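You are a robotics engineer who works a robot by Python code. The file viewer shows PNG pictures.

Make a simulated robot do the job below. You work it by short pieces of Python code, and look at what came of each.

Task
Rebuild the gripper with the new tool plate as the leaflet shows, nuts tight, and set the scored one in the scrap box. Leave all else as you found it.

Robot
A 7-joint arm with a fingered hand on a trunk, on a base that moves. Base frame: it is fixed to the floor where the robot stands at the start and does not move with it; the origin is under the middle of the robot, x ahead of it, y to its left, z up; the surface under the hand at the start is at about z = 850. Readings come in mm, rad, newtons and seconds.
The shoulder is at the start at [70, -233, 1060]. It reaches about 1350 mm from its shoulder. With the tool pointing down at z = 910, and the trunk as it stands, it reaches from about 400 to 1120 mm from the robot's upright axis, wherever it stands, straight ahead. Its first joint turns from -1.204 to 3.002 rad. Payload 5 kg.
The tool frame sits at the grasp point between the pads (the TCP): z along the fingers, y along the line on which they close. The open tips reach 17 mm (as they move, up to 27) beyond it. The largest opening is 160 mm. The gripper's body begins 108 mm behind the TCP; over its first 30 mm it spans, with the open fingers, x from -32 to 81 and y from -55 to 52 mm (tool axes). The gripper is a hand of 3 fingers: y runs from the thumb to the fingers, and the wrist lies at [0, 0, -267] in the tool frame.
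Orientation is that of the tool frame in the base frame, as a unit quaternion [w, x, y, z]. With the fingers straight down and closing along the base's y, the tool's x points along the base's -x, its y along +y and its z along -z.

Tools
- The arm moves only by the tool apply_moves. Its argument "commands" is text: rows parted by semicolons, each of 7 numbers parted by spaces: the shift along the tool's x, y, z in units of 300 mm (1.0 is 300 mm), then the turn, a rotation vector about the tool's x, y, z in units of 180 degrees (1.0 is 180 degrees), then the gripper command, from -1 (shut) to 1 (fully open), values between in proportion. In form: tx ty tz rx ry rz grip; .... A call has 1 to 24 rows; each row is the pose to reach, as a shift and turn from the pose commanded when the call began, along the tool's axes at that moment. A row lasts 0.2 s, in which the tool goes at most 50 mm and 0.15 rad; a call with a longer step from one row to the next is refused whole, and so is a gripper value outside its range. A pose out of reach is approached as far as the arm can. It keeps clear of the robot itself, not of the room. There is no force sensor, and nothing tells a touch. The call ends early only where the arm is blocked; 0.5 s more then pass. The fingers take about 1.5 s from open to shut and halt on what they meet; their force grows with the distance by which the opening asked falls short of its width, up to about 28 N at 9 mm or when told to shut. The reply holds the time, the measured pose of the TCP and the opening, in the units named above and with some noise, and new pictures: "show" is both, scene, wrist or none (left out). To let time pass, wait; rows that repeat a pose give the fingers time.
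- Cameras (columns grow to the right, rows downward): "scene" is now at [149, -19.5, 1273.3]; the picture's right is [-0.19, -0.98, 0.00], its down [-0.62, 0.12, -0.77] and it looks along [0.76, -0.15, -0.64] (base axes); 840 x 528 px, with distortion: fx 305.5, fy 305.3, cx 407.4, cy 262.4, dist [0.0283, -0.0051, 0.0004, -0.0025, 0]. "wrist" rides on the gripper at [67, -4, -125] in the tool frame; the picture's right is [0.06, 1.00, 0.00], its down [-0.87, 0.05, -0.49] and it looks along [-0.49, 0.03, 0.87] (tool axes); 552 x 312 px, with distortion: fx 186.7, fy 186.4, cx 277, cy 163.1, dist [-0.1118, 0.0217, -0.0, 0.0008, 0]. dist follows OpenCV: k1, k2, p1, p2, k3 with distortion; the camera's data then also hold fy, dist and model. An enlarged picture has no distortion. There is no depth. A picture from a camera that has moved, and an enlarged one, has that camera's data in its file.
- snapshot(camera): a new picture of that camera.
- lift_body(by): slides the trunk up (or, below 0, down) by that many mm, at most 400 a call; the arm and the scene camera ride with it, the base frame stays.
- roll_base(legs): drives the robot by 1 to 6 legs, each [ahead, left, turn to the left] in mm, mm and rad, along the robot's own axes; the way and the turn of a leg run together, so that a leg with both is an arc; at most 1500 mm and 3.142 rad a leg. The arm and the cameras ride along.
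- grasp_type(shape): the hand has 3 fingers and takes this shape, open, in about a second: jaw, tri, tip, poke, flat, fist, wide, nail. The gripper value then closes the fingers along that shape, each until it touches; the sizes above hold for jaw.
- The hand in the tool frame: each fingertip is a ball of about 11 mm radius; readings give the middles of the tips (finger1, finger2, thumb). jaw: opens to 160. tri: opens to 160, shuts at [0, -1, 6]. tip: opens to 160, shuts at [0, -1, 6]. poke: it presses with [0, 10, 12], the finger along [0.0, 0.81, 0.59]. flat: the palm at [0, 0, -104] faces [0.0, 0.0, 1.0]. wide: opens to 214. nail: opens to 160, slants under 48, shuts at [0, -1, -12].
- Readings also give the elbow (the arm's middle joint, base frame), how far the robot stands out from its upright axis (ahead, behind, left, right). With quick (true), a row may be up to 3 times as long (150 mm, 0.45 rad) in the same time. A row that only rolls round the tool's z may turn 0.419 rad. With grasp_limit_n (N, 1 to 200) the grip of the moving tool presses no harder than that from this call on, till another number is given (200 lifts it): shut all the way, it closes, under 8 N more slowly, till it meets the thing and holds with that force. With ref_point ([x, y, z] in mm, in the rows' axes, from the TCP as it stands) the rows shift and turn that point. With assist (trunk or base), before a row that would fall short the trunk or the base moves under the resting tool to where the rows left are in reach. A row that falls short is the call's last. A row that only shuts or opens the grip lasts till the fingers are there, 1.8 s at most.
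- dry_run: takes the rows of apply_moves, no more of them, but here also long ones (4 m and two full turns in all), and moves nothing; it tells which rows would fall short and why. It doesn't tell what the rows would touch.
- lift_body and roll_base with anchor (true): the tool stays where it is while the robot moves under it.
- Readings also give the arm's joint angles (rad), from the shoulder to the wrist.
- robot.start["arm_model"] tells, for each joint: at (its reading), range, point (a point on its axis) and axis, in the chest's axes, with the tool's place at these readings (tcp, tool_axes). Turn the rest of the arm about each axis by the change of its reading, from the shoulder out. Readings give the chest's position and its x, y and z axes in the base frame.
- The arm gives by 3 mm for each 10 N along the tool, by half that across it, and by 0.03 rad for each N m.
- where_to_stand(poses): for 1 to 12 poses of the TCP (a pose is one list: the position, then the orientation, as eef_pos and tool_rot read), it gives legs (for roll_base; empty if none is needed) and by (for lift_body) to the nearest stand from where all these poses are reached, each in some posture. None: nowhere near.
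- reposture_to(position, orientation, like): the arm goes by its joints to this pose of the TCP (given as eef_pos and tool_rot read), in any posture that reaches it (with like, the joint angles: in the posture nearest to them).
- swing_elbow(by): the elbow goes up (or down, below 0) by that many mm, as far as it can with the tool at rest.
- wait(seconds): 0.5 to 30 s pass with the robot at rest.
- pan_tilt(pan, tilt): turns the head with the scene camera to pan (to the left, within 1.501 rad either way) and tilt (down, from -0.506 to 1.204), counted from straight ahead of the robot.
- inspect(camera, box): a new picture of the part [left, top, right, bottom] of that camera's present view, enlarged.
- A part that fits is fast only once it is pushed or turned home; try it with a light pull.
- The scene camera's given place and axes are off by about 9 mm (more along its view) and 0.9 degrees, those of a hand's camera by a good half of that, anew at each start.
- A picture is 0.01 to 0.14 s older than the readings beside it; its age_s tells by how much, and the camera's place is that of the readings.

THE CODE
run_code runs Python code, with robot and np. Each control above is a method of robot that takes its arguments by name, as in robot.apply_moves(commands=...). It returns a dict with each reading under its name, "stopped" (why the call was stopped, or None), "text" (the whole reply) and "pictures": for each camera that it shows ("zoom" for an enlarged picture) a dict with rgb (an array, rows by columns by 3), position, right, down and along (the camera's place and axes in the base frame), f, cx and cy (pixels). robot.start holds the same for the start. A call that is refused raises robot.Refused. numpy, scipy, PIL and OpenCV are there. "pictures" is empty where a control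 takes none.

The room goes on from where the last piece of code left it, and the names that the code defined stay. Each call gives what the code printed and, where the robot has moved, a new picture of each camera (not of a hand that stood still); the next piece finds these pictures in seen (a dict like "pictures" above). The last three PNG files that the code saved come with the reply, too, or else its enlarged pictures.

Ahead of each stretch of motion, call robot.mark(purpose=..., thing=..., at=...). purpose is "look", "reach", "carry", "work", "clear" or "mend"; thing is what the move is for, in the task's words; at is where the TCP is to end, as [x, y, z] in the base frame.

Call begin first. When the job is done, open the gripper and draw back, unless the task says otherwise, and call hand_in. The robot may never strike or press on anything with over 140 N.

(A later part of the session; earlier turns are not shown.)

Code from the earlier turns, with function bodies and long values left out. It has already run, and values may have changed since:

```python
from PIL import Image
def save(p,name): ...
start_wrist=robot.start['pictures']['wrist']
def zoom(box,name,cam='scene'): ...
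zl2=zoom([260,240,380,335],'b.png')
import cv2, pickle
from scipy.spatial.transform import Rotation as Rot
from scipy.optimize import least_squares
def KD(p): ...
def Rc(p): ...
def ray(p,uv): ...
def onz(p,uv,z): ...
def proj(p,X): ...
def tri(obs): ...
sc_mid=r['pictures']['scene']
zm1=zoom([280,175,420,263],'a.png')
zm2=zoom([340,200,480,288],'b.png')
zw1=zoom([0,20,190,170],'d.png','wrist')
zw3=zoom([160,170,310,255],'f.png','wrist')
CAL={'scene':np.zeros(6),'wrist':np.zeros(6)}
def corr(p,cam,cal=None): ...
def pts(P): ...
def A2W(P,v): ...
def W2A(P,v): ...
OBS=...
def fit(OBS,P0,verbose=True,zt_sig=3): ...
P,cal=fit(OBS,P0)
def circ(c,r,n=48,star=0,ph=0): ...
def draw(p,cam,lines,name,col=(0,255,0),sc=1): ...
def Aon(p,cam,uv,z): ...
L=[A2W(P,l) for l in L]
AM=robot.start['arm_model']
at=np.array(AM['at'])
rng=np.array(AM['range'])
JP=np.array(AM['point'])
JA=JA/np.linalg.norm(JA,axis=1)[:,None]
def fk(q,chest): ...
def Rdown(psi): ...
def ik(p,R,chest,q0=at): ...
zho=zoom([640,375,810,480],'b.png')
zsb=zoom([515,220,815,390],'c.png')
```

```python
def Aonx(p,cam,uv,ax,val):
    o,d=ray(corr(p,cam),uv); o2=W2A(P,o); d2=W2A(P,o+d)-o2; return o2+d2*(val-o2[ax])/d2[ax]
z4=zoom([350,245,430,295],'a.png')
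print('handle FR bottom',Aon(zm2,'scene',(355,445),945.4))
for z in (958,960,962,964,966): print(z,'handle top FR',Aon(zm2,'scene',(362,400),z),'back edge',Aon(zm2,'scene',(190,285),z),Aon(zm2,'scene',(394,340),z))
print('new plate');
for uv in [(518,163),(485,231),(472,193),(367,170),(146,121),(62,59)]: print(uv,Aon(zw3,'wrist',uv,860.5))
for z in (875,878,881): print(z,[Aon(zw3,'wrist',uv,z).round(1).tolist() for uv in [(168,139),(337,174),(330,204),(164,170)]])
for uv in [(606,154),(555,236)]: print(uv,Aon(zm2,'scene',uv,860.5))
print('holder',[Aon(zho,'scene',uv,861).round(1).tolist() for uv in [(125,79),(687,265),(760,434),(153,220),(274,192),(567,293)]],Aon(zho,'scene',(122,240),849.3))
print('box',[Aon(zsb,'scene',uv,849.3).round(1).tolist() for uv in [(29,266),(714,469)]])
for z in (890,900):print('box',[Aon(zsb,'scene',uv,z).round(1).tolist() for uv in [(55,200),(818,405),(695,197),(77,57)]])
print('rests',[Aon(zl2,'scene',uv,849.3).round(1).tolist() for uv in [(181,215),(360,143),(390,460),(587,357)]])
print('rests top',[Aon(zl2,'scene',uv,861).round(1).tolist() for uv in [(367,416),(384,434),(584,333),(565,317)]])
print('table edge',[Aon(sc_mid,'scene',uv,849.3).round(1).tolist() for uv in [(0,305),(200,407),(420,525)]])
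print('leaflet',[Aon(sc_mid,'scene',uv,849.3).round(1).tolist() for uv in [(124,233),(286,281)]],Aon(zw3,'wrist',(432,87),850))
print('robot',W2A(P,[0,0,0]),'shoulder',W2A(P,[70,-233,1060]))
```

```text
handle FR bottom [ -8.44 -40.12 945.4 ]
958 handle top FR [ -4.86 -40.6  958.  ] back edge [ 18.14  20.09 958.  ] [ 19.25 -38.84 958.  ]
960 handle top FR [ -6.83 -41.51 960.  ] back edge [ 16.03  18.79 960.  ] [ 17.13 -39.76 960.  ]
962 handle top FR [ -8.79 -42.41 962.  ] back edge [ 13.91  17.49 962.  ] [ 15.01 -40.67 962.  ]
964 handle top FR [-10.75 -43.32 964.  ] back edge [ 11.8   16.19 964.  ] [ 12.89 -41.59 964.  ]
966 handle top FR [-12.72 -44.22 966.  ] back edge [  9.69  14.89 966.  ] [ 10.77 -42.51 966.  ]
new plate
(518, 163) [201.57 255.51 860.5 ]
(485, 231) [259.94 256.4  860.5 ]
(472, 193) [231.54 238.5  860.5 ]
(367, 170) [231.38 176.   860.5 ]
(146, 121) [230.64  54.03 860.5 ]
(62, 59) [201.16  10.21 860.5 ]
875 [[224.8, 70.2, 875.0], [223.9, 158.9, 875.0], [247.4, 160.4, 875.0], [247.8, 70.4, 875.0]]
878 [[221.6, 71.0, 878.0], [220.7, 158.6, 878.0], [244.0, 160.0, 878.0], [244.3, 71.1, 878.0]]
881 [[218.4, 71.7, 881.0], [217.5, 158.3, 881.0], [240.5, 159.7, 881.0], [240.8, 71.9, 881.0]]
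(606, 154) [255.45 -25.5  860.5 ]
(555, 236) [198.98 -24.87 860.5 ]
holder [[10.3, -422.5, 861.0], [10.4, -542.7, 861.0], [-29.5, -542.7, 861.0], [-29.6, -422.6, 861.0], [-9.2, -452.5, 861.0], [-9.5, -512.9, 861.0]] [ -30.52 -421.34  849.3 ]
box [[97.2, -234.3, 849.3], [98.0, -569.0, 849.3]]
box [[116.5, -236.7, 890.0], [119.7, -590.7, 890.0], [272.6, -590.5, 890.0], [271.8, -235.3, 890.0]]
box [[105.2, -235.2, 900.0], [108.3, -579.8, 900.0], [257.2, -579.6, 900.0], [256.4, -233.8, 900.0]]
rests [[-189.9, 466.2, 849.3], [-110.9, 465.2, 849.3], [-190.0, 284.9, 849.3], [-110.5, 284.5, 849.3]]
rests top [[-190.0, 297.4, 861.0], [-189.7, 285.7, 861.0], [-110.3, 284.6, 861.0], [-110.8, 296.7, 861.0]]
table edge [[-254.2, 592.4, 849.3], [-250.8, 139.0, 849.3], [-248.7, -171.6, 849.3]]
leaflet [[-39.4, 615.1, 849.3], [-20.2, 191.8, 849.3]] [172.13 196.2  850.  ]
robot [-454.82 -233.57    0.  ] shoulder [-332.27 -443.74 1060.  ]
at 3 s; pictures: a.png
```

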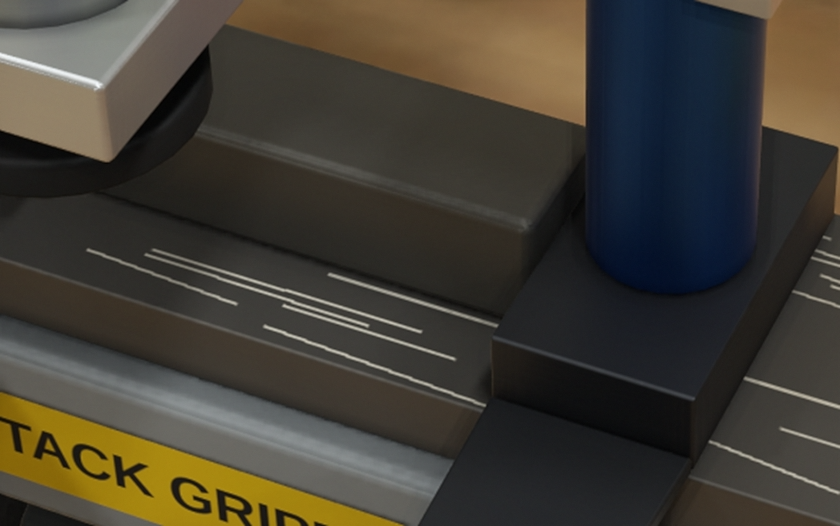

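```python
def margin(q): return np.minimum(q-rng[:,0],rng[:,1]-q)[:6].min()
def ikm(p,R,chest,q0):
    def f(q):
        pp,RR,_=fk(q,chest); m=np.minimum(q-rng[:,0],rng[:,1]-q)[:6]
        return np.r_[(pp-p),300*Rot.from_matrix(RR@R.T).as_rotvec(),2*np.maximum(0,.6-m)**2]
    s=least_squares(f,q0,bounds=(rng[:,0]-[0,0,0,0,0,0,9],rng[:,1]+[0,0,0,0,0,0,9]),max_nfev=40); return s.x,np.abs(s.fun[:6]).max()
keyA=dict(nutL=(0,60,1062),pinL=(0,122,1000),high=(0,-60,1150),set1=(-170,0,875),set2=(-60,-230,875),set3=(-170,-150,875),new=(231,115,885),scrap=(175,-402,890),hold=(-9,-513,915),holdhi=(-9,-452,990))
import time;t0=time.time()
for dx,dy,h,dz in [(0,0,0,400),(-80,0,0,150),(-130,0,0,0),(-130,0,0,150),(-130,0,0,250),(-180,0,0,100),(-130,60,0,150),(-180,60,0,150)]:
    Rh=Rot.from_rotvec([0,0,h]).as_matrix(); out=[]
    for n,pa in keyA.items():
        p=Rh.T@(A2W(P,pa)-[dx,dy,0]); q,e=ikm(p,Rdown(-.236-h),np.array([4.3,-1.5,1060+dz]),np.array([2,.2,-1.9,1.9,-1.05,.4,2.]))
        out.append('%s %.2f%s'%(n,margin(q),'' if e<1 else '!'))
    print((dx,dy,h,dz),out)
print(time.time()-t0)
```

```text
(0, 0, 0, 400) ['nutL 0.37', 'pinL 0.28', 'high 0.22', 'set1 0.23', 'set2 0.14', 'set3 0.12', 'new 0.36', 'scrap 0.39', 'hold 0.05', 'holdhi 0.00!']
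(-80, 0, 0, 150) ['nutL 0.42', 'pinL 0.34', 'high 0.46', 'set1 0.26', 'set2 0.04', 'set3 0.00!', 'new 0.33', 'scrap 0.28', 'hold 0.00!', 'holdhi 0.00!']
(-130, 0, 0, 0) ['nutL 0.35', 'pinL 0.34', 'high 0.31', 'set1 0.34', 'set2 0.15', 'set3 0.07', 'new 0.26', 'scrap 0.24', 'hold 0.08', 'holdhi 0.14']
(-130, 0, 0, 150) ['nutL 0.35', 'pinL 0.32', 'high 0.48', 'set1 0.34', 'set2 0.14', 'set3 0.07', 'new 0.28', 'scrap 0.29', 'hold 0.10', 'holdhi 0.10']
(-130, 0, 0, 250) ['nutL 0.41', 'pinL 0.31', 'high 0.50', 'set1 0.36', 'set2 0.20', 'set3 0.13', 'new 0.29', 'scrap 0.33', 'hold 0.14', 'holdhi 0.10']
(-180, 0, 0, 100) ['nutL 0.29', 'pinL 0.31', 'high 0.37', 'set1 0.42', 'set2 0.24', 'set3 0.15', 'new 0.21', 'scrap 0.28', 'hold 0.16', 'holdhi 0.21']
(-130, 60, 0, 150) ['nutL 0.47', 'pinL 0.42', 'high 0.44', 'set1 0.25', 'set2 0.11', 'set3 0.00', 'new 0.37', 'scrap 0.26', 'hold 0.06', 'holdhi 0.13']
(-180, 60, 0, 150) ['nutL 0.43', 'pinL 0.40', 'high 0.43', 'set1 0.33', 'set2 0.22', 'set3 0.10', 'new 0.33', 'scrap 0.27', 'hold 0.11', 'holdhi 0.15']
6.885996580123901
at 3 s; pictures: none, as the robot has not moved
```

```python
LOG=[]
def q2R(q): return Rot.from_quat([q[1],q[2],q[3],q[0]]).as_matrix()
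def R2q(R): q=Rot.from_matrix(R).as_quat(); return [q[3],q[0],q[1],q[2]]
ST={}
def upd(r,resync=False):
    ST['r']=r; ST['p']=np.array(r['eef_pos'],float); ST['R']=q2R(r['tool_rot']); LOG.append({k:v for k,v in r.items() if k not in('pictures','text')})
    if resync: ST['cp']=ST['p'].copy(); ST['cR']=ST['R'].copy()
    return r
def psiA(R): return (np.arctan2(-R[0,1],R[1,1])-P['yaw']+1.0)%(2*np.pi)-1.0
def status():
    r=ST['r']; print('t',r['time'],'A',W2A(P,ST['p']),'psi %.3f'%psiA(ST['R']),'tilt',(ST['R'][:2,2]*1000).round(1),'gap',r['finger_gap'],'tips',r['fingertips'],'\n   q',r['joint angles'],'err',(ST['p']-ST['cp']) if 'cp' in ST else None,'stop',r['stopped'])
def snap(cam):
    r=robot.snapshot(camera=cam); return r['pictures'][cam]
robot.mark(purpose='reach',thing='left pin',at=A2W(P,(0,122,990)).round().tolist())
r=upd(robot.lift_body(by=170),True); ST['g']=1.0; status(); print(r['text'])
s1=snap('scene'); w1=snap('wrist')
b=proj(corr(s1,'scene'),A2W(P,[(0,150,1000),(0,-150,950),(-130,60,950),(60,0,1060),(-75,-100,850)])); print(b)
z1a=zoom([*(b.min(0)-8).astype(int).tolist(),*(b.max(0)+8).astype(int).tolist()],'a.png')
b=proj(corr(w1,'wrist'),A2W(P,[(0,150,950),(0,-150,950),(-130,60,950),(60,0,1060),(-75,100,850)])); print(b)
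z1w=zoom([60,0,320,200],'b.png','wrist')
z1l=zoom([175,150,325,330],'c.png')
```

```text
t 5.5 A [  24.62  155.76 1164.8 ] psi 0.236 tilt [-2.  2.] gap 160.1 tips [[15.0, 89.8, 7.6], [-15.2, 90.0, 7.3], [-0.1, -92.0, 5.3]] 
   q [2.147, -0.049, -1.562, 1.709, -1.459, 0.564, 1.791] err [0. 0. 0.] stop None
time: 5.5
eef_pos: [557.2, 266.4, 1164.8]
tool_rot: [-0.001, 0.0, 1.0, 0.001]
finger_gap: 160.1
shape: jaw
fingertips: [[15.0, 89.8, 7.6], [-15.2, 90.0, 7.3], [-0.1, -92.0, 5.3]]
joint angles: [2.147, -0.049, -1.562, 1.709, -1.459, 0.564, 1.791]
elbow: [537.3, -166.7, 1537.3]
trunk travel left (down, up): [-620.0, 320.0]
robot x, y, heading: [0.9, 1.4, 0.002]
stands out: [635.0, 280.0, 368.0, 306.0]
chest position: [6.3, -0.4, 1229.3]
chest axes: [[1.0, 0.0, -0.0044], [0.0, 1.0, 0.0007], [0.0044, -0.0007, 1.0]]
head pan, tilt: [0.152, 0.721]
[[312.66 287.42]
 [458.57 355.64]
 [315.88 375.43]
 [394.9  266.37]
 [415.35 408.42]]
[[279.63  88.27]
 [108.99  40.67]
 [247.16 -16.34]
 [156.02 113.63]
 [266.49  39.04]]
at 6 s; pictures: scene, wrist, a.png, b.png, c.png
```

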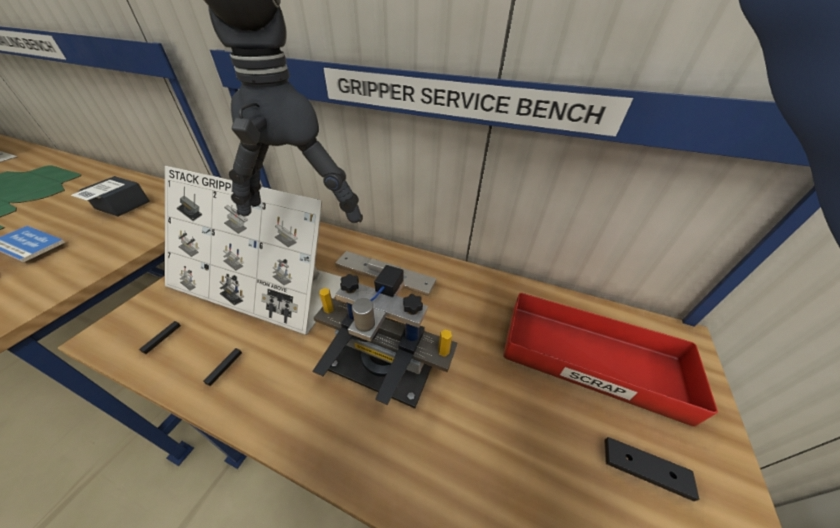

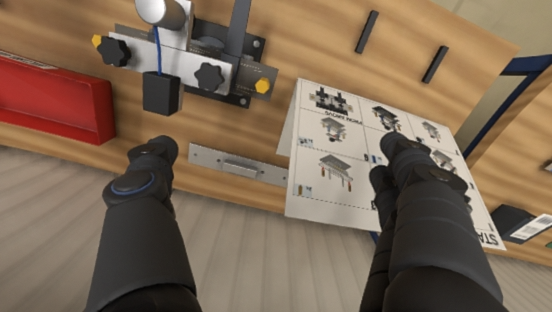

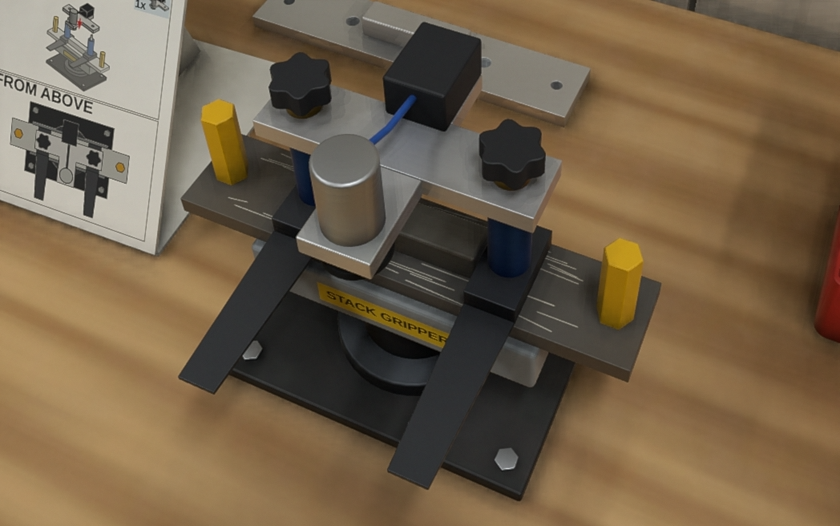

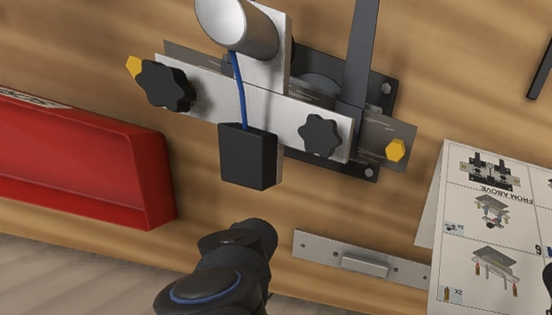

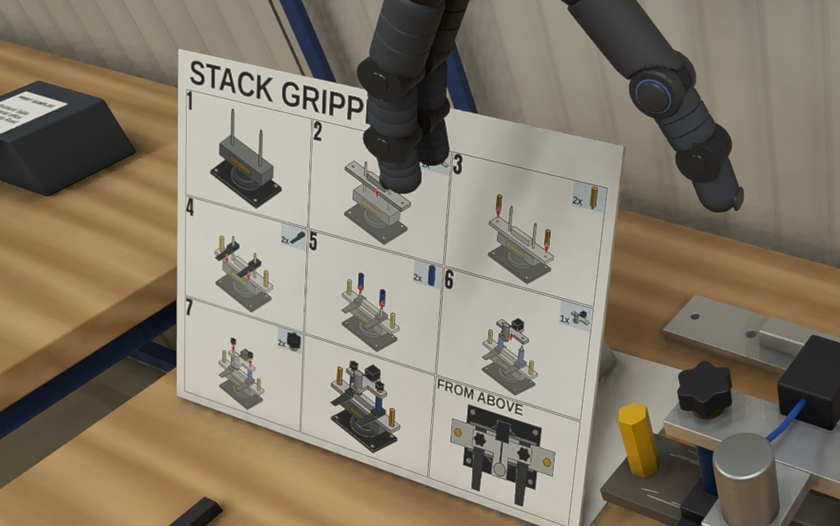

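```python
z=zoom([245,205,330,258],'a.png')
z=zoom([240,245,325,298],'b.png')
z1n=zoom([325,235,445,310],'c.png')
```

```text
at 6 s; pictures: a.png, b.png, c.png
```

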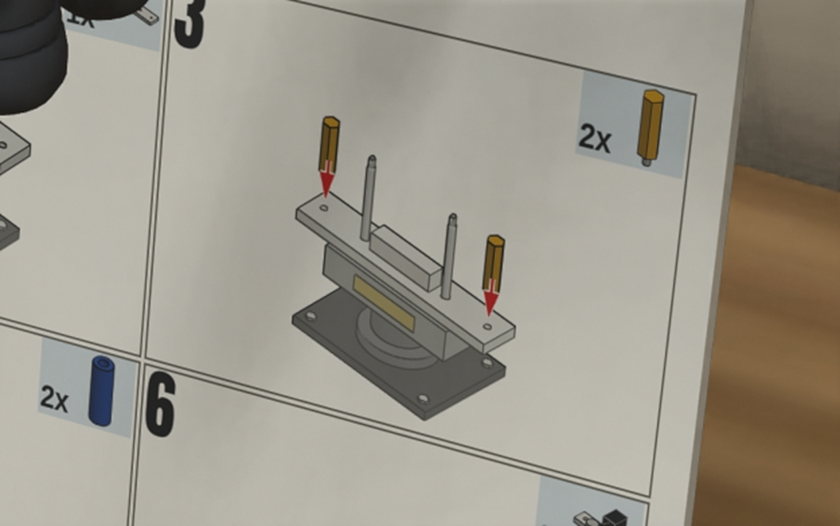

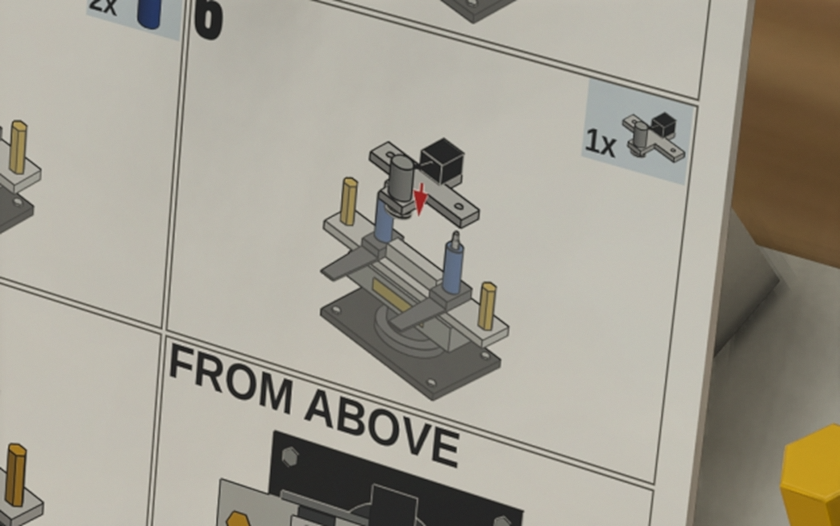

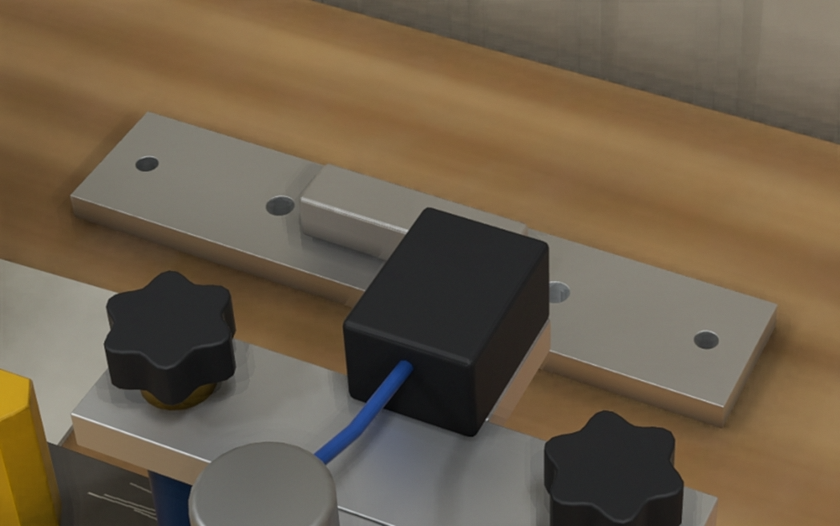

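```python
z1w2=zoom([160,25,290,110],'d.png','wrist')
z1w3=zoom([80,0,200,120],'e.png','wrist')
z1w4=zoom([180,130,300,200],'f.png','wrist')
```

```text
at 6 s; pictures: d.png, e.png, f.png
```

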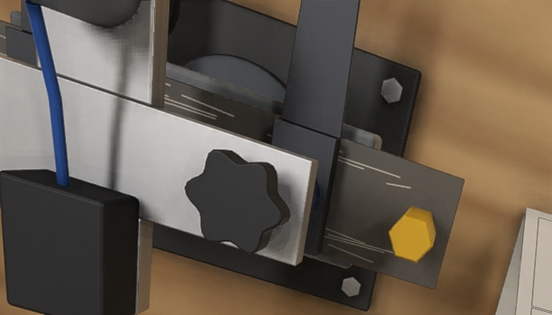

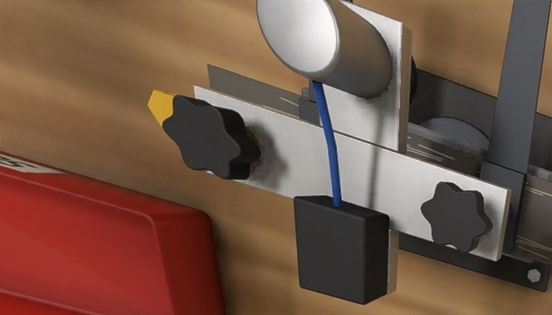

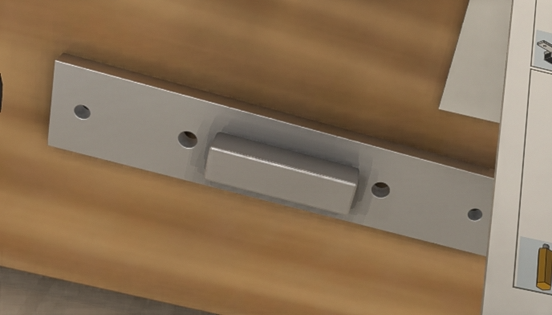

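```python
robot.mark(purpose='reach',thing='left pin',at=A2W(P,(0,122,990)).round().tolist())
r=upd(robot.roll_base(legs=[[-170,0,0]]),True); status(); print(r['text'])
s2=snap('scene'); w2=snap('wrist')
def zat(cam,Apts,name,pad=6,pic=None):
    p=snap(cam) if pic is None else pic
    b=proj(corr(p,cam),A2W(P,Apts)); H,Wd=p['rgb'].shape[:2]
    lo=np.clip(b.min(0)-pad,0,[Wd-20,H-20]); hi=np.clip(b.max(0)+pad,lo+10,[Wd,H])
    return zoom([int(lo[0]),int(lo[1]),int(hi[0]),int(hi[1])],name,cam)
z2a=zat('scene',[(0,150,1000),(0,-150,950),(-130,60,950),(60,0,1060),(-75,-100,850)],'a.png',pic=s2)
z2w=zat('wrist',[(0,150,950),(0,-150,950),(-130,60,950),(60,0,1060),(-75,100,850)],'b.png',pic=w2)
z2h=zat('scene',[(10,-422,861),(10,-543,861),(-30,-543,850),(-30,-422,850)],'c.png',pic=s2)
```

```text
t 7.1 A [-140.78  116.9  1165.1 ] psi 0.238 tilt [-4.  2.] gap 160.1 tips [[15.0, 89.8, 7.6], [-15.2, 90.0, 7.3], [-0.1, -92.0, 5.3]] 
   q [2.145, -0.047, -1.566, 1.705, -1.459, 0.564, 1.787] err [0. 0. 0.] stop None
time: 7.1
eef_pos: [387.3, 267.3, 1165.1]
tool_rot: [-0.002, -0.001, 1.0, 0.001]
finger_gap: 160.1
shape: jaw
fingertips: [[15.0, 89.8, 7.6], [-15.2, 90.0, 7.3], [-0.1, -92.0, 5.3]]
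joint angles: [2.145, -0.047, -1.566, 1.705, -1.459, 0.564, 1.787]
elbow: [366.8, -165.0, 1535.8]
trunk travel left (down, up): [-620.0, 320.0]
robot x, y, heading: [-176.6, 0.4, 0.008]
stands out: [638.0, 280.0, 367.0, 306.0]
chest position: [-167.1, -2.3, 1230.2]
chest axes: [[1.0, 0.0034, -0.0059], [-0.0034, 1.0, 0.0007], [0.0059, -0.0007, 1.0]]
head pan, tilt: [0.152, 0.721]
at 7 s; pictures: scene, wrist, a.png, b.png, c.png
```

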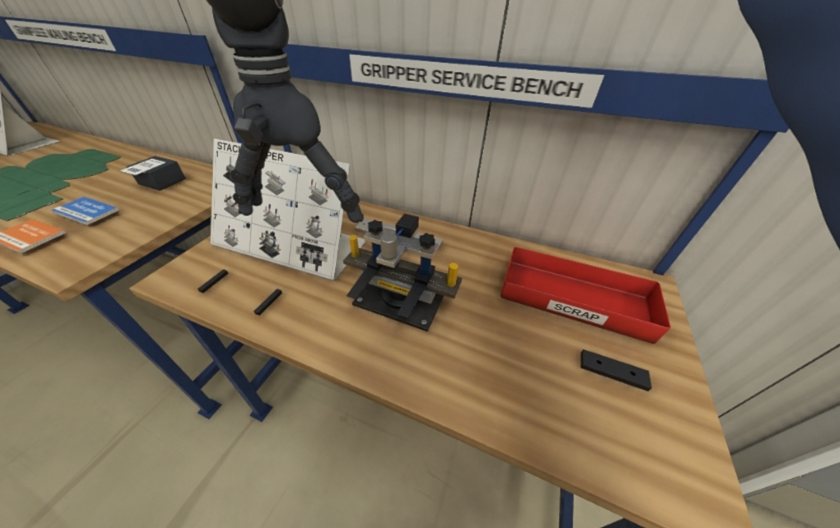

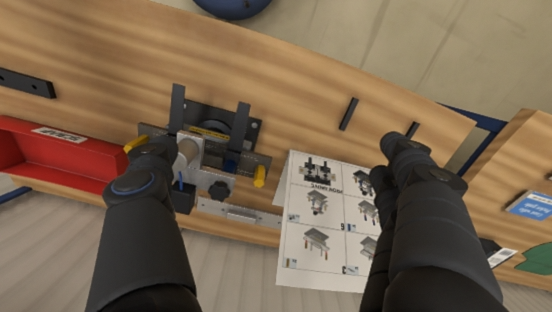

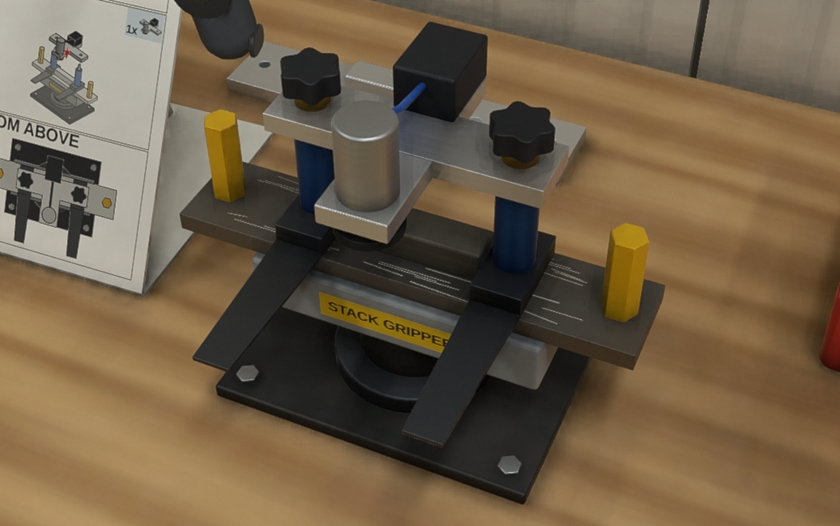

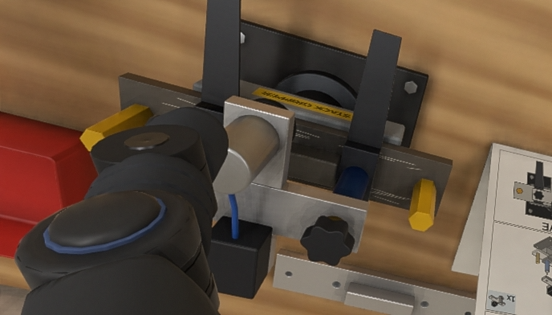

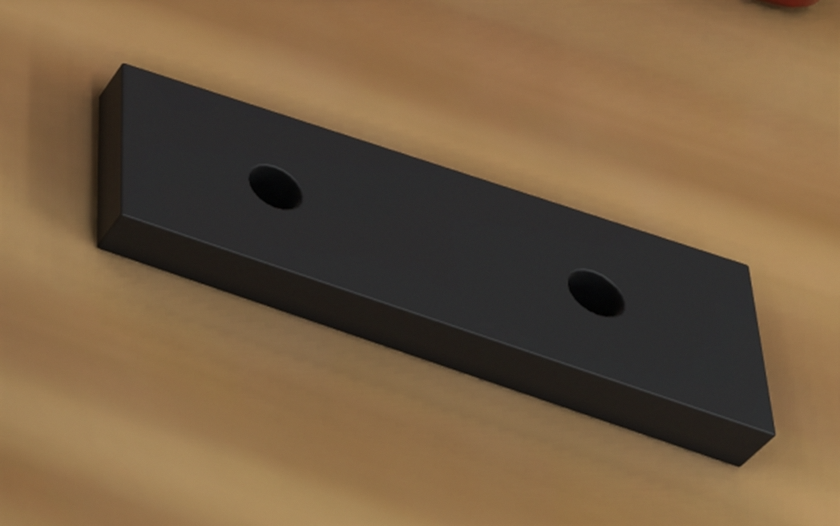

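```python
_pts=pts
def pts(P):
    d=_pts(P); g=type('o',(),P); th=g.zp1-g.zp0
    def loc(x,y,a,u,v,z): return (x+np.cos(a)*u-np.sin(a)*v,y+np.sin(a)*u+np.cos(a)*v,z)
    for sn,sg in (('L',1),('R',-1)):
        d['nF'+sn]=loc(g.nx,g.ny,g.na,-g.wp,sg*g.Lp,g.zt+th); d['nB'+sn]=loc(g.nx,g.ny,g.na,g.wp,sg*g.Lp,g.zt+th); d['nF%sb'%sn]=loc(g.nx,g.ny,g.na,-g.wp,sg*g.Lp,g.zt)
        d['nh'+sn]=loc(g.nx,g.ny,g.na,0,sg*g.s,g.zt+th); d['np'+sn]=loc(g.nx,g.ny,g.na,0,sg*g.yp,g.zt+th)
        d['hF'+sn]=loc(g.hx,g.hy,g.ha,-g.hw,sg*g.hl,g.hz); d['hB'+sn]=loc(g.hx,g.hy,g.ha,g.hw,sg*g.hl,g.hz); d['hF%sb'%sn]=loc(g.hx,g.hy,g.ha,-g.hw,sg*g.hl,g.zt); d['hh'+sn]=loc(g.hx,g.hy,g.ha,0,sg*g.hs,g.hz)
        d['boltB'+sn]=(g.xbolt,sg*g.ybolt,g.zbolt); d['knob'+sn]=(0,sg*g.s,g.zk)
    return d
P.update(nx=230,ny=115,na=0,hx=-9.5,hy=-482,ha=0,hw=20,hl=60,hz=861,hs=30,zk=1056)
OBS[1][2].pop('tRFR',None); OBS[5][2].pop('plFRt',None)
OBS+=[(z1a,'scene',dict(plFLt=(182,199),plFRt=(634,363),plFRb=(628,380),plBRt=(661,284),pinL=(218,109),pinR=(623,252),tLtipL=(179,377),tLtipR=(214,391),tRtipL=(388,471),tRtipR=(428,486),boltR=(506,458),baFRt=(523,490),brFLt=(254,121),brFRt=(536,217),brBRt=(561,162),arFLt=(297,237),arFRt=(372,264),tRBR=(551,231),tRFR=(517,310),tRFL=(464,291))),
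(z1n,'scene',dict(nFL=(72,196),nBL=(149,113),nBR=(777,305),nFR=(725,407),nFRb=(722,424),npL=(147,164),nhL=(280,205),npR=(706,340),brFLt=(73,414),knobL=(170,319),knobR=(613,465))),
(z1w2,'wrist',dict(plFLt=(464,179),plBLt=(435,289),pinL=(411,241),boltL=(392,90),boltBL=(350,286),brFLt=(309,160),brBLt=(295,264),tLFR=(275,118),tLFL=(335,138),baFLt=(421,70),knobL=(230,201))),
(z1w3,'wrist',dict(brFRt=(194,86),plFRt=(207,65),brFLt=(503,188),brBLt=(495,260),arFLt=(403,23))),
(z1w4,'wrist',dict(nFR=(55,61),nBR=(48,145),npR=(82,112),nhR=(187,139),nhL=(380,190),npL=(475,214))),
(zw3,'wrist',dict(nFL=(518,163),nBL=(485,231),npL=(472,193),nhL=(367,170),nhR=(146,121))),
(zho,'scene',dict(hBL=(125,79),hBR=(687,265),hFR=(760,434),hFL=(153,220),hhL=(274,192),hhR=(567,293),hFLb=(122,240),hFRb=(712,453))),
(z2h,'scene',dict(hBL=(123,63),hBR=(748,265),hFR=(776,434),hFL=(122,214),hhL=(275,186),hhR=(596,292),hFLb=(97,246),hFRb=(740,467))),
(z2a,'scene',dict(plFLt=(180,213),plFRt=(638,348),plFRb=(634,369),plBRt=(664,286),pinL=(221,118),pinR=(629,236),tLtipL=(193,357),tLtipR=(229,368),tRtipL=(402,431),tRtipR=(442,444),boltL=(247,373),boltR=(510,464),baFRt=(526,492),baFLt=(217,386),brFLt=(263,113),brFRt=(545,191),arFLt=(314,206),arFRt=(388,228),tRBR=(555,236),npL=(265,64),knobL=(310,66),knobR=(521,122))),
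(z2w,'wrist',dict(plFRt=(119,78),plFLt=(453,165),pinL=(421,221),boltL=(411,87),tLtipR=(374,30),tLtipL=(402,37),npR=(289,273),nhR=(337,286),nhL=(424,305),brFLt=(366,204),knobL=(326,244),arFLt=(294,117),arFRt=(224,102)))]
def fit(OBS,P0,verbose=True,zt_sig=3,fixed=()):
    keys=[k for k in P0 if k not in fixed]; n=len(keys)
    views={}
    for p,cam,o in OBS: views.setdefault((cam,)+tuple(np.round(np.array(p['position'])/3).tolist()),len(views))
    vi=[views[(cam,)+tuple(np.round(np.array(p['position'])/3).tolist())] for p,cam,o in OBS]
    def unpack(x): return {**P0,**dict(zip(keys,x[:n]))},{'scene':x[n:n+6],'wrist':x[n+6:n+12]},x[n+12:].reshape(-1,6)
    def res(x,lab=None):
        P,cal,nu=unpack(x); d=pts(P); out=[]
        for (p,cam,o),i in zip(OBS,vi):
            q=corr(p,cam,{cam:cal[cam]+nu[i]}); uv=proj(q,A2W(P,[d[k] for k in o])); e=(uv-np.array(list(o.values())))/1.2; out+=list(e.ravel())
            if lab is not None: lab.append({k:(ee*1.2).round(1).tolist() for k,ee in zip(o,e) if np.abs(ee).max()>2})
        out+=list(cal['scene']/[5,5,8,.009,.009,.009])+list(cal['wrist']/[3,3,4,.005,.005,.005])+[(P['zt']-850)/zt_sig]
        out+=[(P[k]-P0[k])/100 for k in keys]+list((nu/[.5,.5,.5,.001,.001,.001]).ravel())
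        return np.array(out)
    x0=np.r_[[P0[k] for k in keys],CAL['scene'],CAL['wrist'],np.zeros(6*len(views))]
    s=least_squares(res,x0,x_scale='jac',loss='soft_l1',max_nfev=25); P,cal,nu=unpack(s.x)
    sd=np.sqrt(np.diag(np.linalg.inv(s.jac.T@s.jac)))
    if verbose:
        print('cost',s.cost,'n',len(s.fun)); print({k:(round(float(P[k]),4 if k in('yaw','na','ha') else 1),round(float(e),3 if k in('yaw','na','ha') else 1)) for k,e in zip(keys,sd)})
        for c in cal: print(c,cal[c][:3],np.degrees(cal[c][3:]))
        print(np.c_[nu[:,:3],nu[:,3:]*1000])
        lab=[];res(s.x,lab);print(lab)
    return P,cal
P,cal=fit(OBS,P); CAL.update(cal)
```

```text
cost 110.4462745795899 n 456
{'X': (495.4, 1.8), 'Y': (121.3, 2.4), 'yaw': (-0.2317, 0.003), 'zt': (850.1, 2.3), 's': (60.1, 0.2), 'Lb': (79.7, 0.2), 'wb': (19.8, 0.2), 'zb1': (1031.6, 2.2), 'zb0': (1020.6, 2.2), 'xf': (74.6, 0.3), 'wf': (19.8, 0.1), 'Lp': (139.8, 0.4), 'wp': (28.4, 0.2), 'zp1': (945.6, 2.3), 'zp0': (934.6, 2.2), 'wt': (14.7, 0.2), 'xt0': (27.6, 0.3), 'xt1': (26.7, 0.5), 'zt1': (960.5, 2.2), 'xtip': (124.9, 0.4), 'ztip': (948.7, 2.3), 'wbl': (10.7, 0.2), 'yp': (122.1, 0.4), 'zpin': (1000.8, 2.2), 'Lbase': (99.2, 0.4), 'xbase': (74.5, 0.4), 'zbase': (858.9, 2.3), 'ybolt': (85.0, 0.3), 'xbolt': (60.3, 0.4), 'zbolt': (862.2, 2.3), 'xv0': (13.3, 0.5), 'xv1': (60.3, 0.5), 'wv': (17.3, 0.2), 'zv': (1059.4, 2.2), 'nx': (228.8, 0.8), 'ny': (114.6, 0.5), 'na': (-0.0102, 0.002), 'hx': (-11.4, 0.6), 'hy': (-480.1, 1.2), 'ha': (-0.0011, 0.002), 'hw': (19.8, 0.1), 'hl': (59.7, 0.2), 'hz': (863.7, 2.3), 'hs': (30.0, 0.1), 'zk': (1055.3, 2.2)}
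scene [-3.02 -1.45  7.37] [-0.3  -0.62 -1.04]
wrist [-3.48 -0.61 -0.04] [0.27 0.16 0.08]
[[ 0.12 -0.1   0.3  -0.02  0.09 -0.04]
 [-0.3  -0.52 -0.31 -0.06 -0.2   0.07]
 [-0.04  0.1   0.19 -0.07 -0.21  0.23]
 [-0.07 -0.   -0.37  0.3   0.24 -0.05]
 [ 0.11  0.06  0.42  0.28  0.08 -0.11]
 [-0.03 -0.01 -0.12 -0.27 -0.2  -0.23]
 [ 0.09  0.34 -0.06 -0.07  0.22  0.1 ]]
[{'brFLt': [-0.0, 3.2], 'brFLb': [3.8, 0.6]}, {'arJRt': [3.7, -0.4]}, {}, {}, {'tLBL': [-2.7, 0.9]}, {}, {'plFRt': [-3.8, 6.6], 'pinL': [0.1, 2.8], 'baFRt': [-2.6, 3.7], 'brFRt': [-2.5, 1.1]}, {}, {'pinL': [-1.2, -3.0], 'knobL': [3.1, 1.6]}, {'brFLt': [3.5, 1.0]}, {}, {}, {}, {}, {'plFRt': [-2.6, 7.0], 'baFRt': [-1.8, 2.7]}, {'brFLt': [0.7, 6.3], 'arFLt': [-4.5, 1.4]}]
at 7 s; pictures: none, as the robot has not moved
```

```python
def RA(psi,tilt=(0,0)):  # tool down, turned psi in the gripper's frame, leaned by a rotvec about the gripper's a,b axes
    Rz=Rot.from_rotvec([0,0,P['yaw']]).as_matrix()
    return Rz@Rot.from_rotvec([tilt[0],tilt[1],0]).as_matrix()@Rdown(psi)
def G(mm): return float(np.clip(mm/80-1,-1,1))
def wp(a=None,psi=None,gap=None,v=45,tilt=(0,0),R=None,p=None,n=None,w=0.14,r=0):
    return dict(p=(A2W(P,a) if a is not None else p),R=(RA(psi,tilt) if psi is not None else R),g=(None if gap is None else G(gap)),v=v,n=n,w=w,r=r)
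def plan(wps):
    p,R,g=ST['cp'].copy(),ST['cR'].copy(),ST['g']; nodes=[dict(p=p,R=R,g=g,r=0)]
    for w in wps:
        w=dict(w); l=nodes[-1]
        for k in 'pRg':
            if w[k] is None: w[k]=l[k]
        w['p']=np.array(w['p'],float); nodes.append(w)
    rows=[]
    def pos(i,t):
        a,b=nodes[i-1]['p'],nodes[i]['p']; L=np.linalg.norm(b-a); x=a+(b-a)*t
        if L<1e-6: return x
        u=(b-a)/L
        if nodes[i]['r'] and i+1<len(nodes):
            c=nodes[i+1]['p']-b; L2=np.linalg.norm(c); r=min(nodes[i]['r'],L/2,L2/2); s=r-(1-t)*L
            if s>0 and r>0: x=x+(c/L2-u)*s*s/(4*r)
        if nodes[i-1]['r'] and i>=2:
            c=a-nodes[i-2]['p']; L2=np.linalg.norm(c); r=min(nodes[i-1]['r'],L/2,L2/2); s=r-t*L
            if s>0 and r>0: x=x+(u-c/L2)*s*s/(4*r)
        return x
    for i in range(1,len(nodes)):
        a,b=nodes[i-1],nodes[i]; rv=Rot.from_matrix(a['R'].T@b['R']).as_rotvec()
        n=b['n'] or max(1,int(np.ceil(max(np.linalg.norm(b['p']-a['p'])/b['v'],np.linalg.norm(rv)/b['w'])-1e-6)))
        for k in range(1,n+1):
            t=k/n; rows.append((pos(i,t),a['R']@Rot.from_rotvec(rv*t).as_matrix(),a['g']+(b['g']-a['g'])*t))
    return rows
def txt(rows):
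    p0,R0=ST['cp'],ST['cR']
    return '; '.join(' '.join('%.6f'%x for x in np.r_[R0.T@(p-p0)/300,Rot.from_matrix(R0.T@R).as_rotvec()/np.pi,g]) for p,R,g in rows)
def run(rows,**kw):
    while rows:
        k=len(rows) if len(rows)<=24 else int(np.ceil(len(rows)/np.ceil(len(rows)/24)))
        part,rows=rows[:k],rows[k:]
        r=robot.apply_moves(commands=txt(part),**kw); ST['cp'],ST['cR'],ST['g']=part[-1]; upd(r)
        if r['stopped'] or 'short' in r['text']:
            print('!!',r['text']); return r
    return r
def go(*wps,**kw):
    r=run(plan(wps),**kw); status(); return r
def dry(*wps):
    rows=plan(wps); print(len(rows),'rows'); k=max(1,int(np.ceil(len(rows)/24))); print(robot.dry_run(commands=txt(rows[::-1][::k][::-1]))['text'])
def mark(purpose,thing,a): robot.mark(purpose=purpose,thing=thing,at=A2W(P,a).round().tolist())
H=np.pi/2
W_=[wp((-10,122,1105),H,48,r=30),wp((0,122,1045),v=25)]
dry(*W_)
mark('reach','left pin',(0,122,990))
go(*W_)
s3=snap('scene');w3=snap('wrist')
z3a=zat('scene',[(0,170,1140),(0,60,940),(-40,122,940)],'a.png',pic=s3)
z3w=zoom([170,60,390,200],'b.png','wrist')
```

```text
13 rows
every row is in reach
fingertips at the last pose, as now bent (base frame): [[427.0, 246.0, 1040.0], [434.0, 275.0, 1040.0], [608.0, 219.0, 1043.0]]
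t 10.7 A [  -3.41  121.16 1045.7 ] psi 1.574 tilt [7.2 0.6] gap 47.7 tips [[14.9, 33.1, 5.9], [-14.7, 34.3, 6.1], [-0.1, -35.9, 4.9]] 
   q [2.246, -0.101, -2.073, 1.611, -0.963, 0.639, 0.401] err [-3.52 -0.04  0.7 ] stop None
at 11 s; pictures: scene, wrist, a.png, b.png
```

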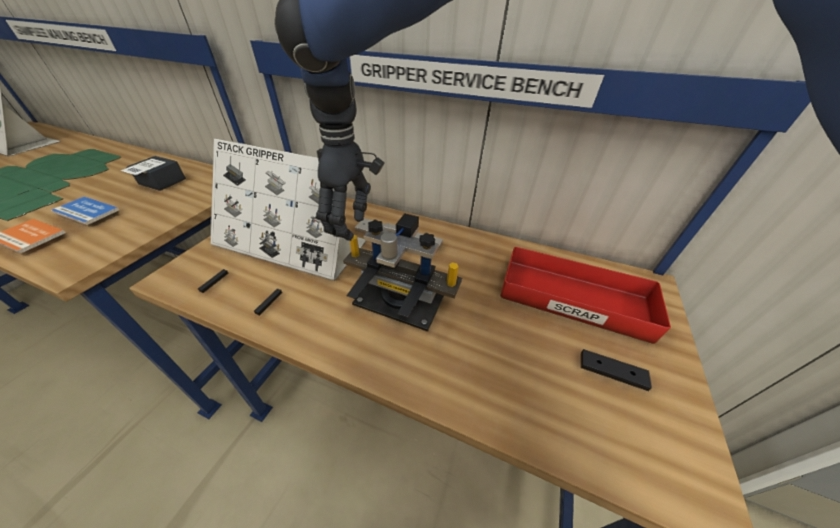

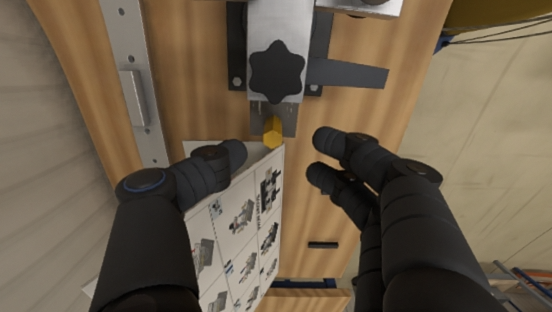

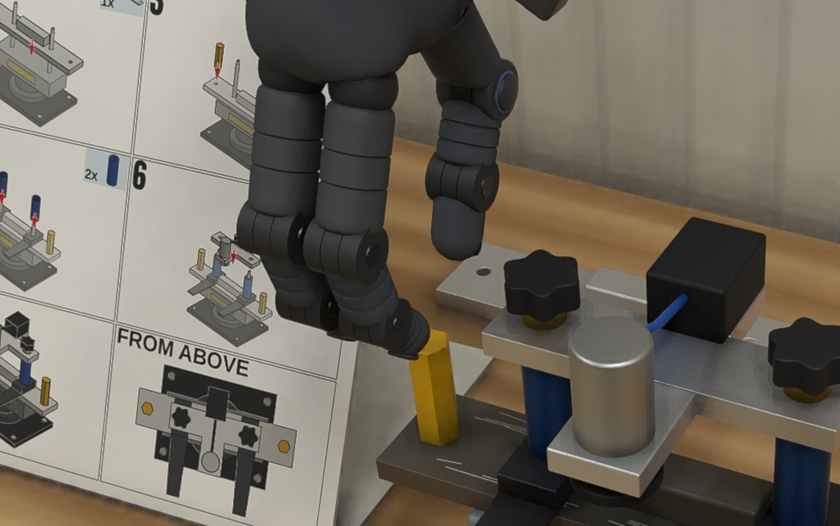

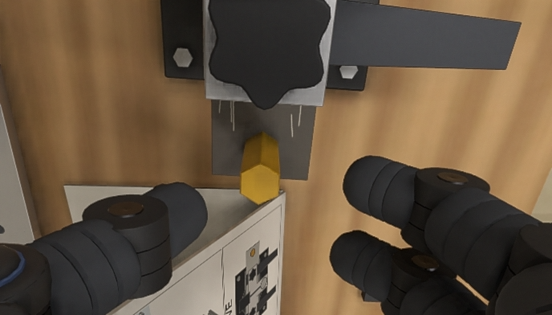

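```python
def toT(X): return (np.array(X)-ST['p'])@ST['R']
OBS+=[(z3w,'wrist',dict(plBLt=(211,174),plFLt=(309,180),pinL=(260,185),boltBL=(183,57),boltL=(349,71),brBLt=(206,98),brFLt=(323,105),tLtipR=(521,22),tLtipL=(506,69)))]
z3w2=zoom([90,0,400,175],'c.png','wrist')
z3w3=zoom([90,0,200,180],'b.png','wrist')
for n,a,b in [('f1 DIP',(403,325),(z3w,(452,174))),('th DIP',(487,183),(z3w,(124,208))),('th PIP',(505,92),(w3,(141,182))),('f1 PIP',(374,255),(w3,(423,172)))]:
    X,e=tri([(corr(z3a,'scene'),a),(corr(b[0],'wrist'),b[1])]); print(n,toT(X),e)
T=[ST['p']+ST['R']@np.array(t) for t in ST['r']['fingertips']]
print(proj(corr(z3w,'wrist'),T),proj(corr(z3a,'scene'),T))
print(toT(w3['position']),toT(start_wrist['position']))
z3b=zat('scene',[(70,122,1140),(-70,122,1030),(0,80,1060),(0,160,1060)],'a.png',pic=s3)
```

```text
f1 DIP [ 27.64  51.29 -10.23] [0.3671651852973396, 0.367165185297398]
th DIP [ 12.23 -47.55 -15.87] [0.8500303356008694, 0.8500303356007832]
th PIP [  6.75 -77.54 -44.73] [0.032664165617777005, 0.03266416561773066]
f1 PIP [ 27.9   64.24 -52.93] [0.7502656388177402, 0.7502656388174552]
[[372.84 189.83]
 [361.26 259.58]
 [179.07 218.03]] [[405.14 324.87]
 [343.28 310.  ]
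 [456.26 230.23]]
[  66.32   -4.09 -123.32] [-14.78  33.37 -75.  ]
at 11 s; pictures: c.png, b.png, a.png
```

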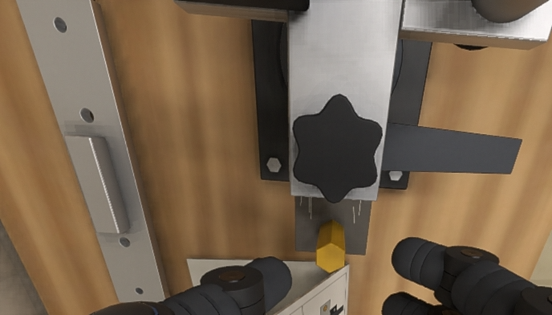

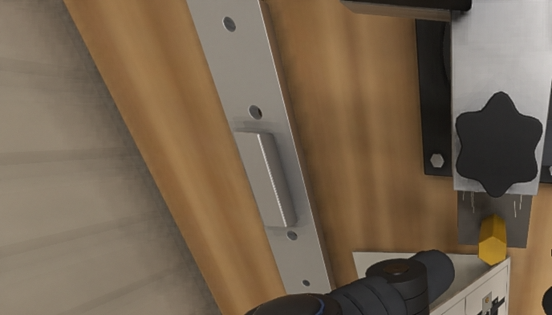

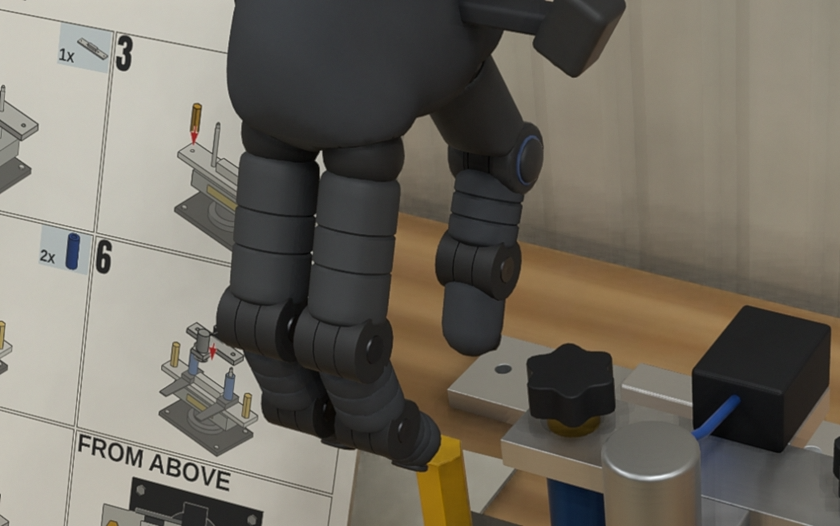

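```python
OBS+=[(z3w3,'wrist',dict(npR=(230,23),nhR=(255,111),nhL=(292,235),npL=(305,283),boltBL=(437,160),knobL=(499,144))),
      (z3w2,'wrist',dict(knobL=(338,149),boltBL=(274,164),boltL=(396,175)))]
for o in OBS:
    if o[0] is z1a or o[0] is z2a: o[2].pop('plFRt',None)
    if o[0] is z2w: o[2].pop('brFLt',None); o[2].pop('arFLt',None)
P,cal=fit(OBS,P); CAL.update(cal)
# fingertip check against both cameras
def balls(p,cam):
    q=corr(p,cam); out=[]
    for t in ST['r']['fingertips']:
        c=ST['p']+ST['R']@np.array(t); d=c-q['position']; d/=np.linalg.norm(d); u=np.cross(d,[1,0,0]);u/=np.linalg.norm(u);v=np.cross(d,u); a=np.linspace(0,2*np.pi,40)
        out.append(c+11*(np.outer(np.cos(a),u)+np.outer(np.sin(a),v)))
    return out
draw(z3w,'wrist',balls(z3w,'wrist'),'a.png',sc=1.5); draw(z3b,'scene',balls(z3b,'scene'),'b.png')
for i in range(4):
    r=robot.snapshot(camera='wrist'); print(r.get('eef_pos'),r.get('tool_rot'),r['pictures']['wrist']['position'])
```

```text
cost 100.55423076528112 n 490
{'X': (497.6, 0.6), 'Y': (122.9, 0.7), 'yaw': (-0.2319, 0.003), 'zt': (849.6, 2.3), 's': (60.2, 0.2), 'Lb': (79.9, 0.2), 'wb': (19.8, 0.1), 'zb1': (1031.2, 2.3), 'zb0': (1020.1, 2.3), 'xf': (74.5, 0.3), 'wf': (19.8, 0.1), 'Lp': (140.0, 0.3), 'wp': (28.6, 0.2), 'zp1': (944.9, 2.3), 'zp0': (934.2, 2.3), 'wt': (14.7, 0.2), 'xt0': (27.6, 0.3), 'xt1': (26.8, 0.5), 'zt1': (959.9, 2.3), 'xtip': (124.9, 0.4), 'ztip': (948.0, 2.3), 'wbl': (10.8, 0.2), 'yp': (122.3, 0.3), 'zpin': (1000.4, 2.3), 'Lbase': (99.4, 0.3), 'xbase': (74.7, 0.4), 'zbase': (858.2, 2.4), 'ybolt': (85.3, 0.3), 'xbolt': (60.3, 0.3), 'zbolt': (861.4, 2.4), 'xv0': (13.4, 0.5), 'xv1': (60.3, 0.5), 'wv': (17.3, 0.2), 'zv': (1058.9, 2.3), 'nx': (229.0, 0.7), 'ny': (115.0, 0.4), 'na': (-0.0101, 0.002), 'hx': (-11.2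, 0.6), 'hy': (-480.5, 1.1), 'ha': (-0.0004, 0.002), 'hw': (19.8, 0.1), 'hl': (59.8, 0.2), 'hz': (863.2, 2.3), 'hs': (30.0, 0.1), 'zk': (1054.9, 2.3)}
scene [-3.66 -2.98  8.88] [-0.32 -0.66 -1.05]
wrist [-2.19  1.29  1.46] [0.31 0.24 0.13]
[[-0.04 -0.04  0.37 -0.12 -0.08 -0.02]
 [-0.22 -0.47 -0.3  -0.23 -0.28  0.01]
 [ 0.25  0.15  0.25 -0.08  0.2   0.2 ]
 [-0.16 -0.1  -0.36  0.37  0.09 -0.07]
 [ 0.02  0.26  0.21  0.04 -0.27 -0.3 ]
 [-0.06 -0.03 -0.23 -0.22 -0.31 -0.21]
 [-0.01  0.2  -0.1  -0.12 -0.07  0.12]
 [ 0.15 -0.04  0.19  0.51  1.07  0.25]]
[{'brFLt': [-0.1, 2.9], 'brFLb': [3.8, 0.5]}, {'arJRt': [3.6, -0.5]}, {'tRtipR': [-2.5, 0.7]}, {}, {'tLBL': [-2.9, 1.0]}, {}, {'pinL': [0.0, 2.6], 'baFRt': [-2.7, 3.9], 'brFRt': [-2.5, 1.2]}, {}, {'pinL': [-1.0, -3.0], 'knobL': [3.2, 1.5]}, {'brFLt': [3.7, 1.1]}, {}, {}, {}, {}, {'baFRt': [-1.9, 2.9]}, {'knobL': [-0.2, 2.6]}, {}, {'knobL': [-0.5, 3.5]}, {'knobL': [-1.1, 2.7]}]
None None [ 508.   174.4 1168.9]
None None [ 508.   174.4 1168.9]
None None [ 508.   174.4 1168.9]
None None [ 508.   174.4 1168.9]
at 11 s; pictures: a.png, b.png
```

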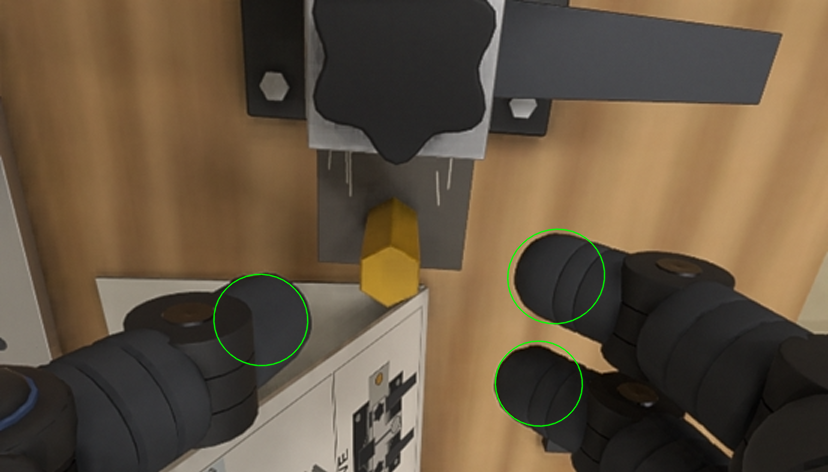

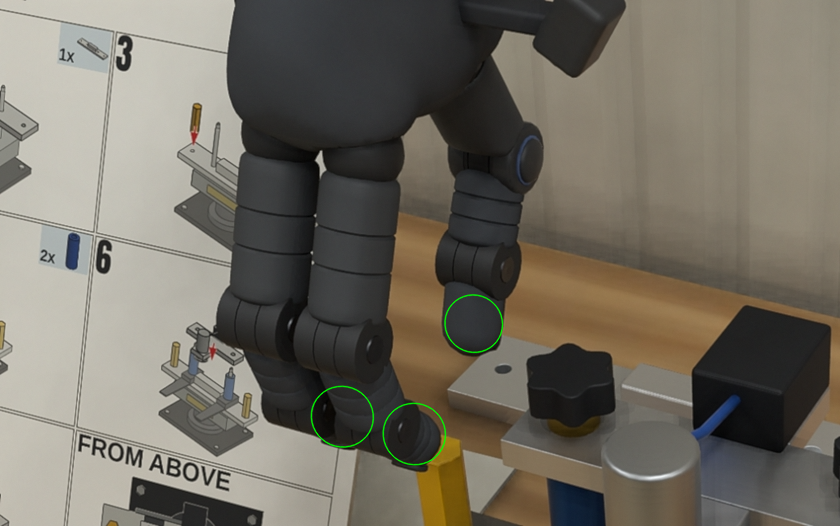

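```python
def sync(): ST['cp']=ST['p'].copy(); ST['cR']=ST['R'].copy()
sync()
mark('reach','left pin',(2.5,122.3,978))
go(wp((2.5,122.3,1000),H,38,v=25),wp((2.5,122.3,978),v=15))
go(wp(gap=0,n=1))
def tipsA(): return W2A(P,ST['p']+np.array(ST['r']['fingertips'])@ST['R'].T)
print(tipsA())
z=zat('scene',[(40,122,1010),(-40,122,935),(0,80,1000),(0,160,960)],'a.png')
z=zoom([210,100,350,220],'b.png','wrist')
```

```text
t 12.0 A [  2.16 120.97 978.6 ] psi 1.567 tilt [-7.2 -0.6] gap 35.6 tips [[15.1, 28.0, 7.2], [-15.1, 29.3, 7.5], [0.0, -30.0, 4.4]] 
   q [2.154, -0.117, -2.103, 1.599, -0.948, 0.565, 0.408] err [-0.64 -1.21  0.6 ] stop None
t 13.5 A [  1.87 120.9  979.  ] psi 1.567 tilt [-7.2 -0.6] gap 5.9 tips [[15.0, 9.7, 6.2], [-15.0, 11.8, 5.7], [-0.3, -16.4, 4.7]] 
   q [2.155, -0.117, -2.103, 1.6, -0.948, 0.565, 0.408] err [-0.94 -1.21  1.  ] stop None
[[ -7.93 105.92 972.9 ]
 [ -9.92 135.93 973.35]
 [ 18.24 121.14 974.19]]
at 13 s; pictures: scene, wrist, a.png, b.png
```

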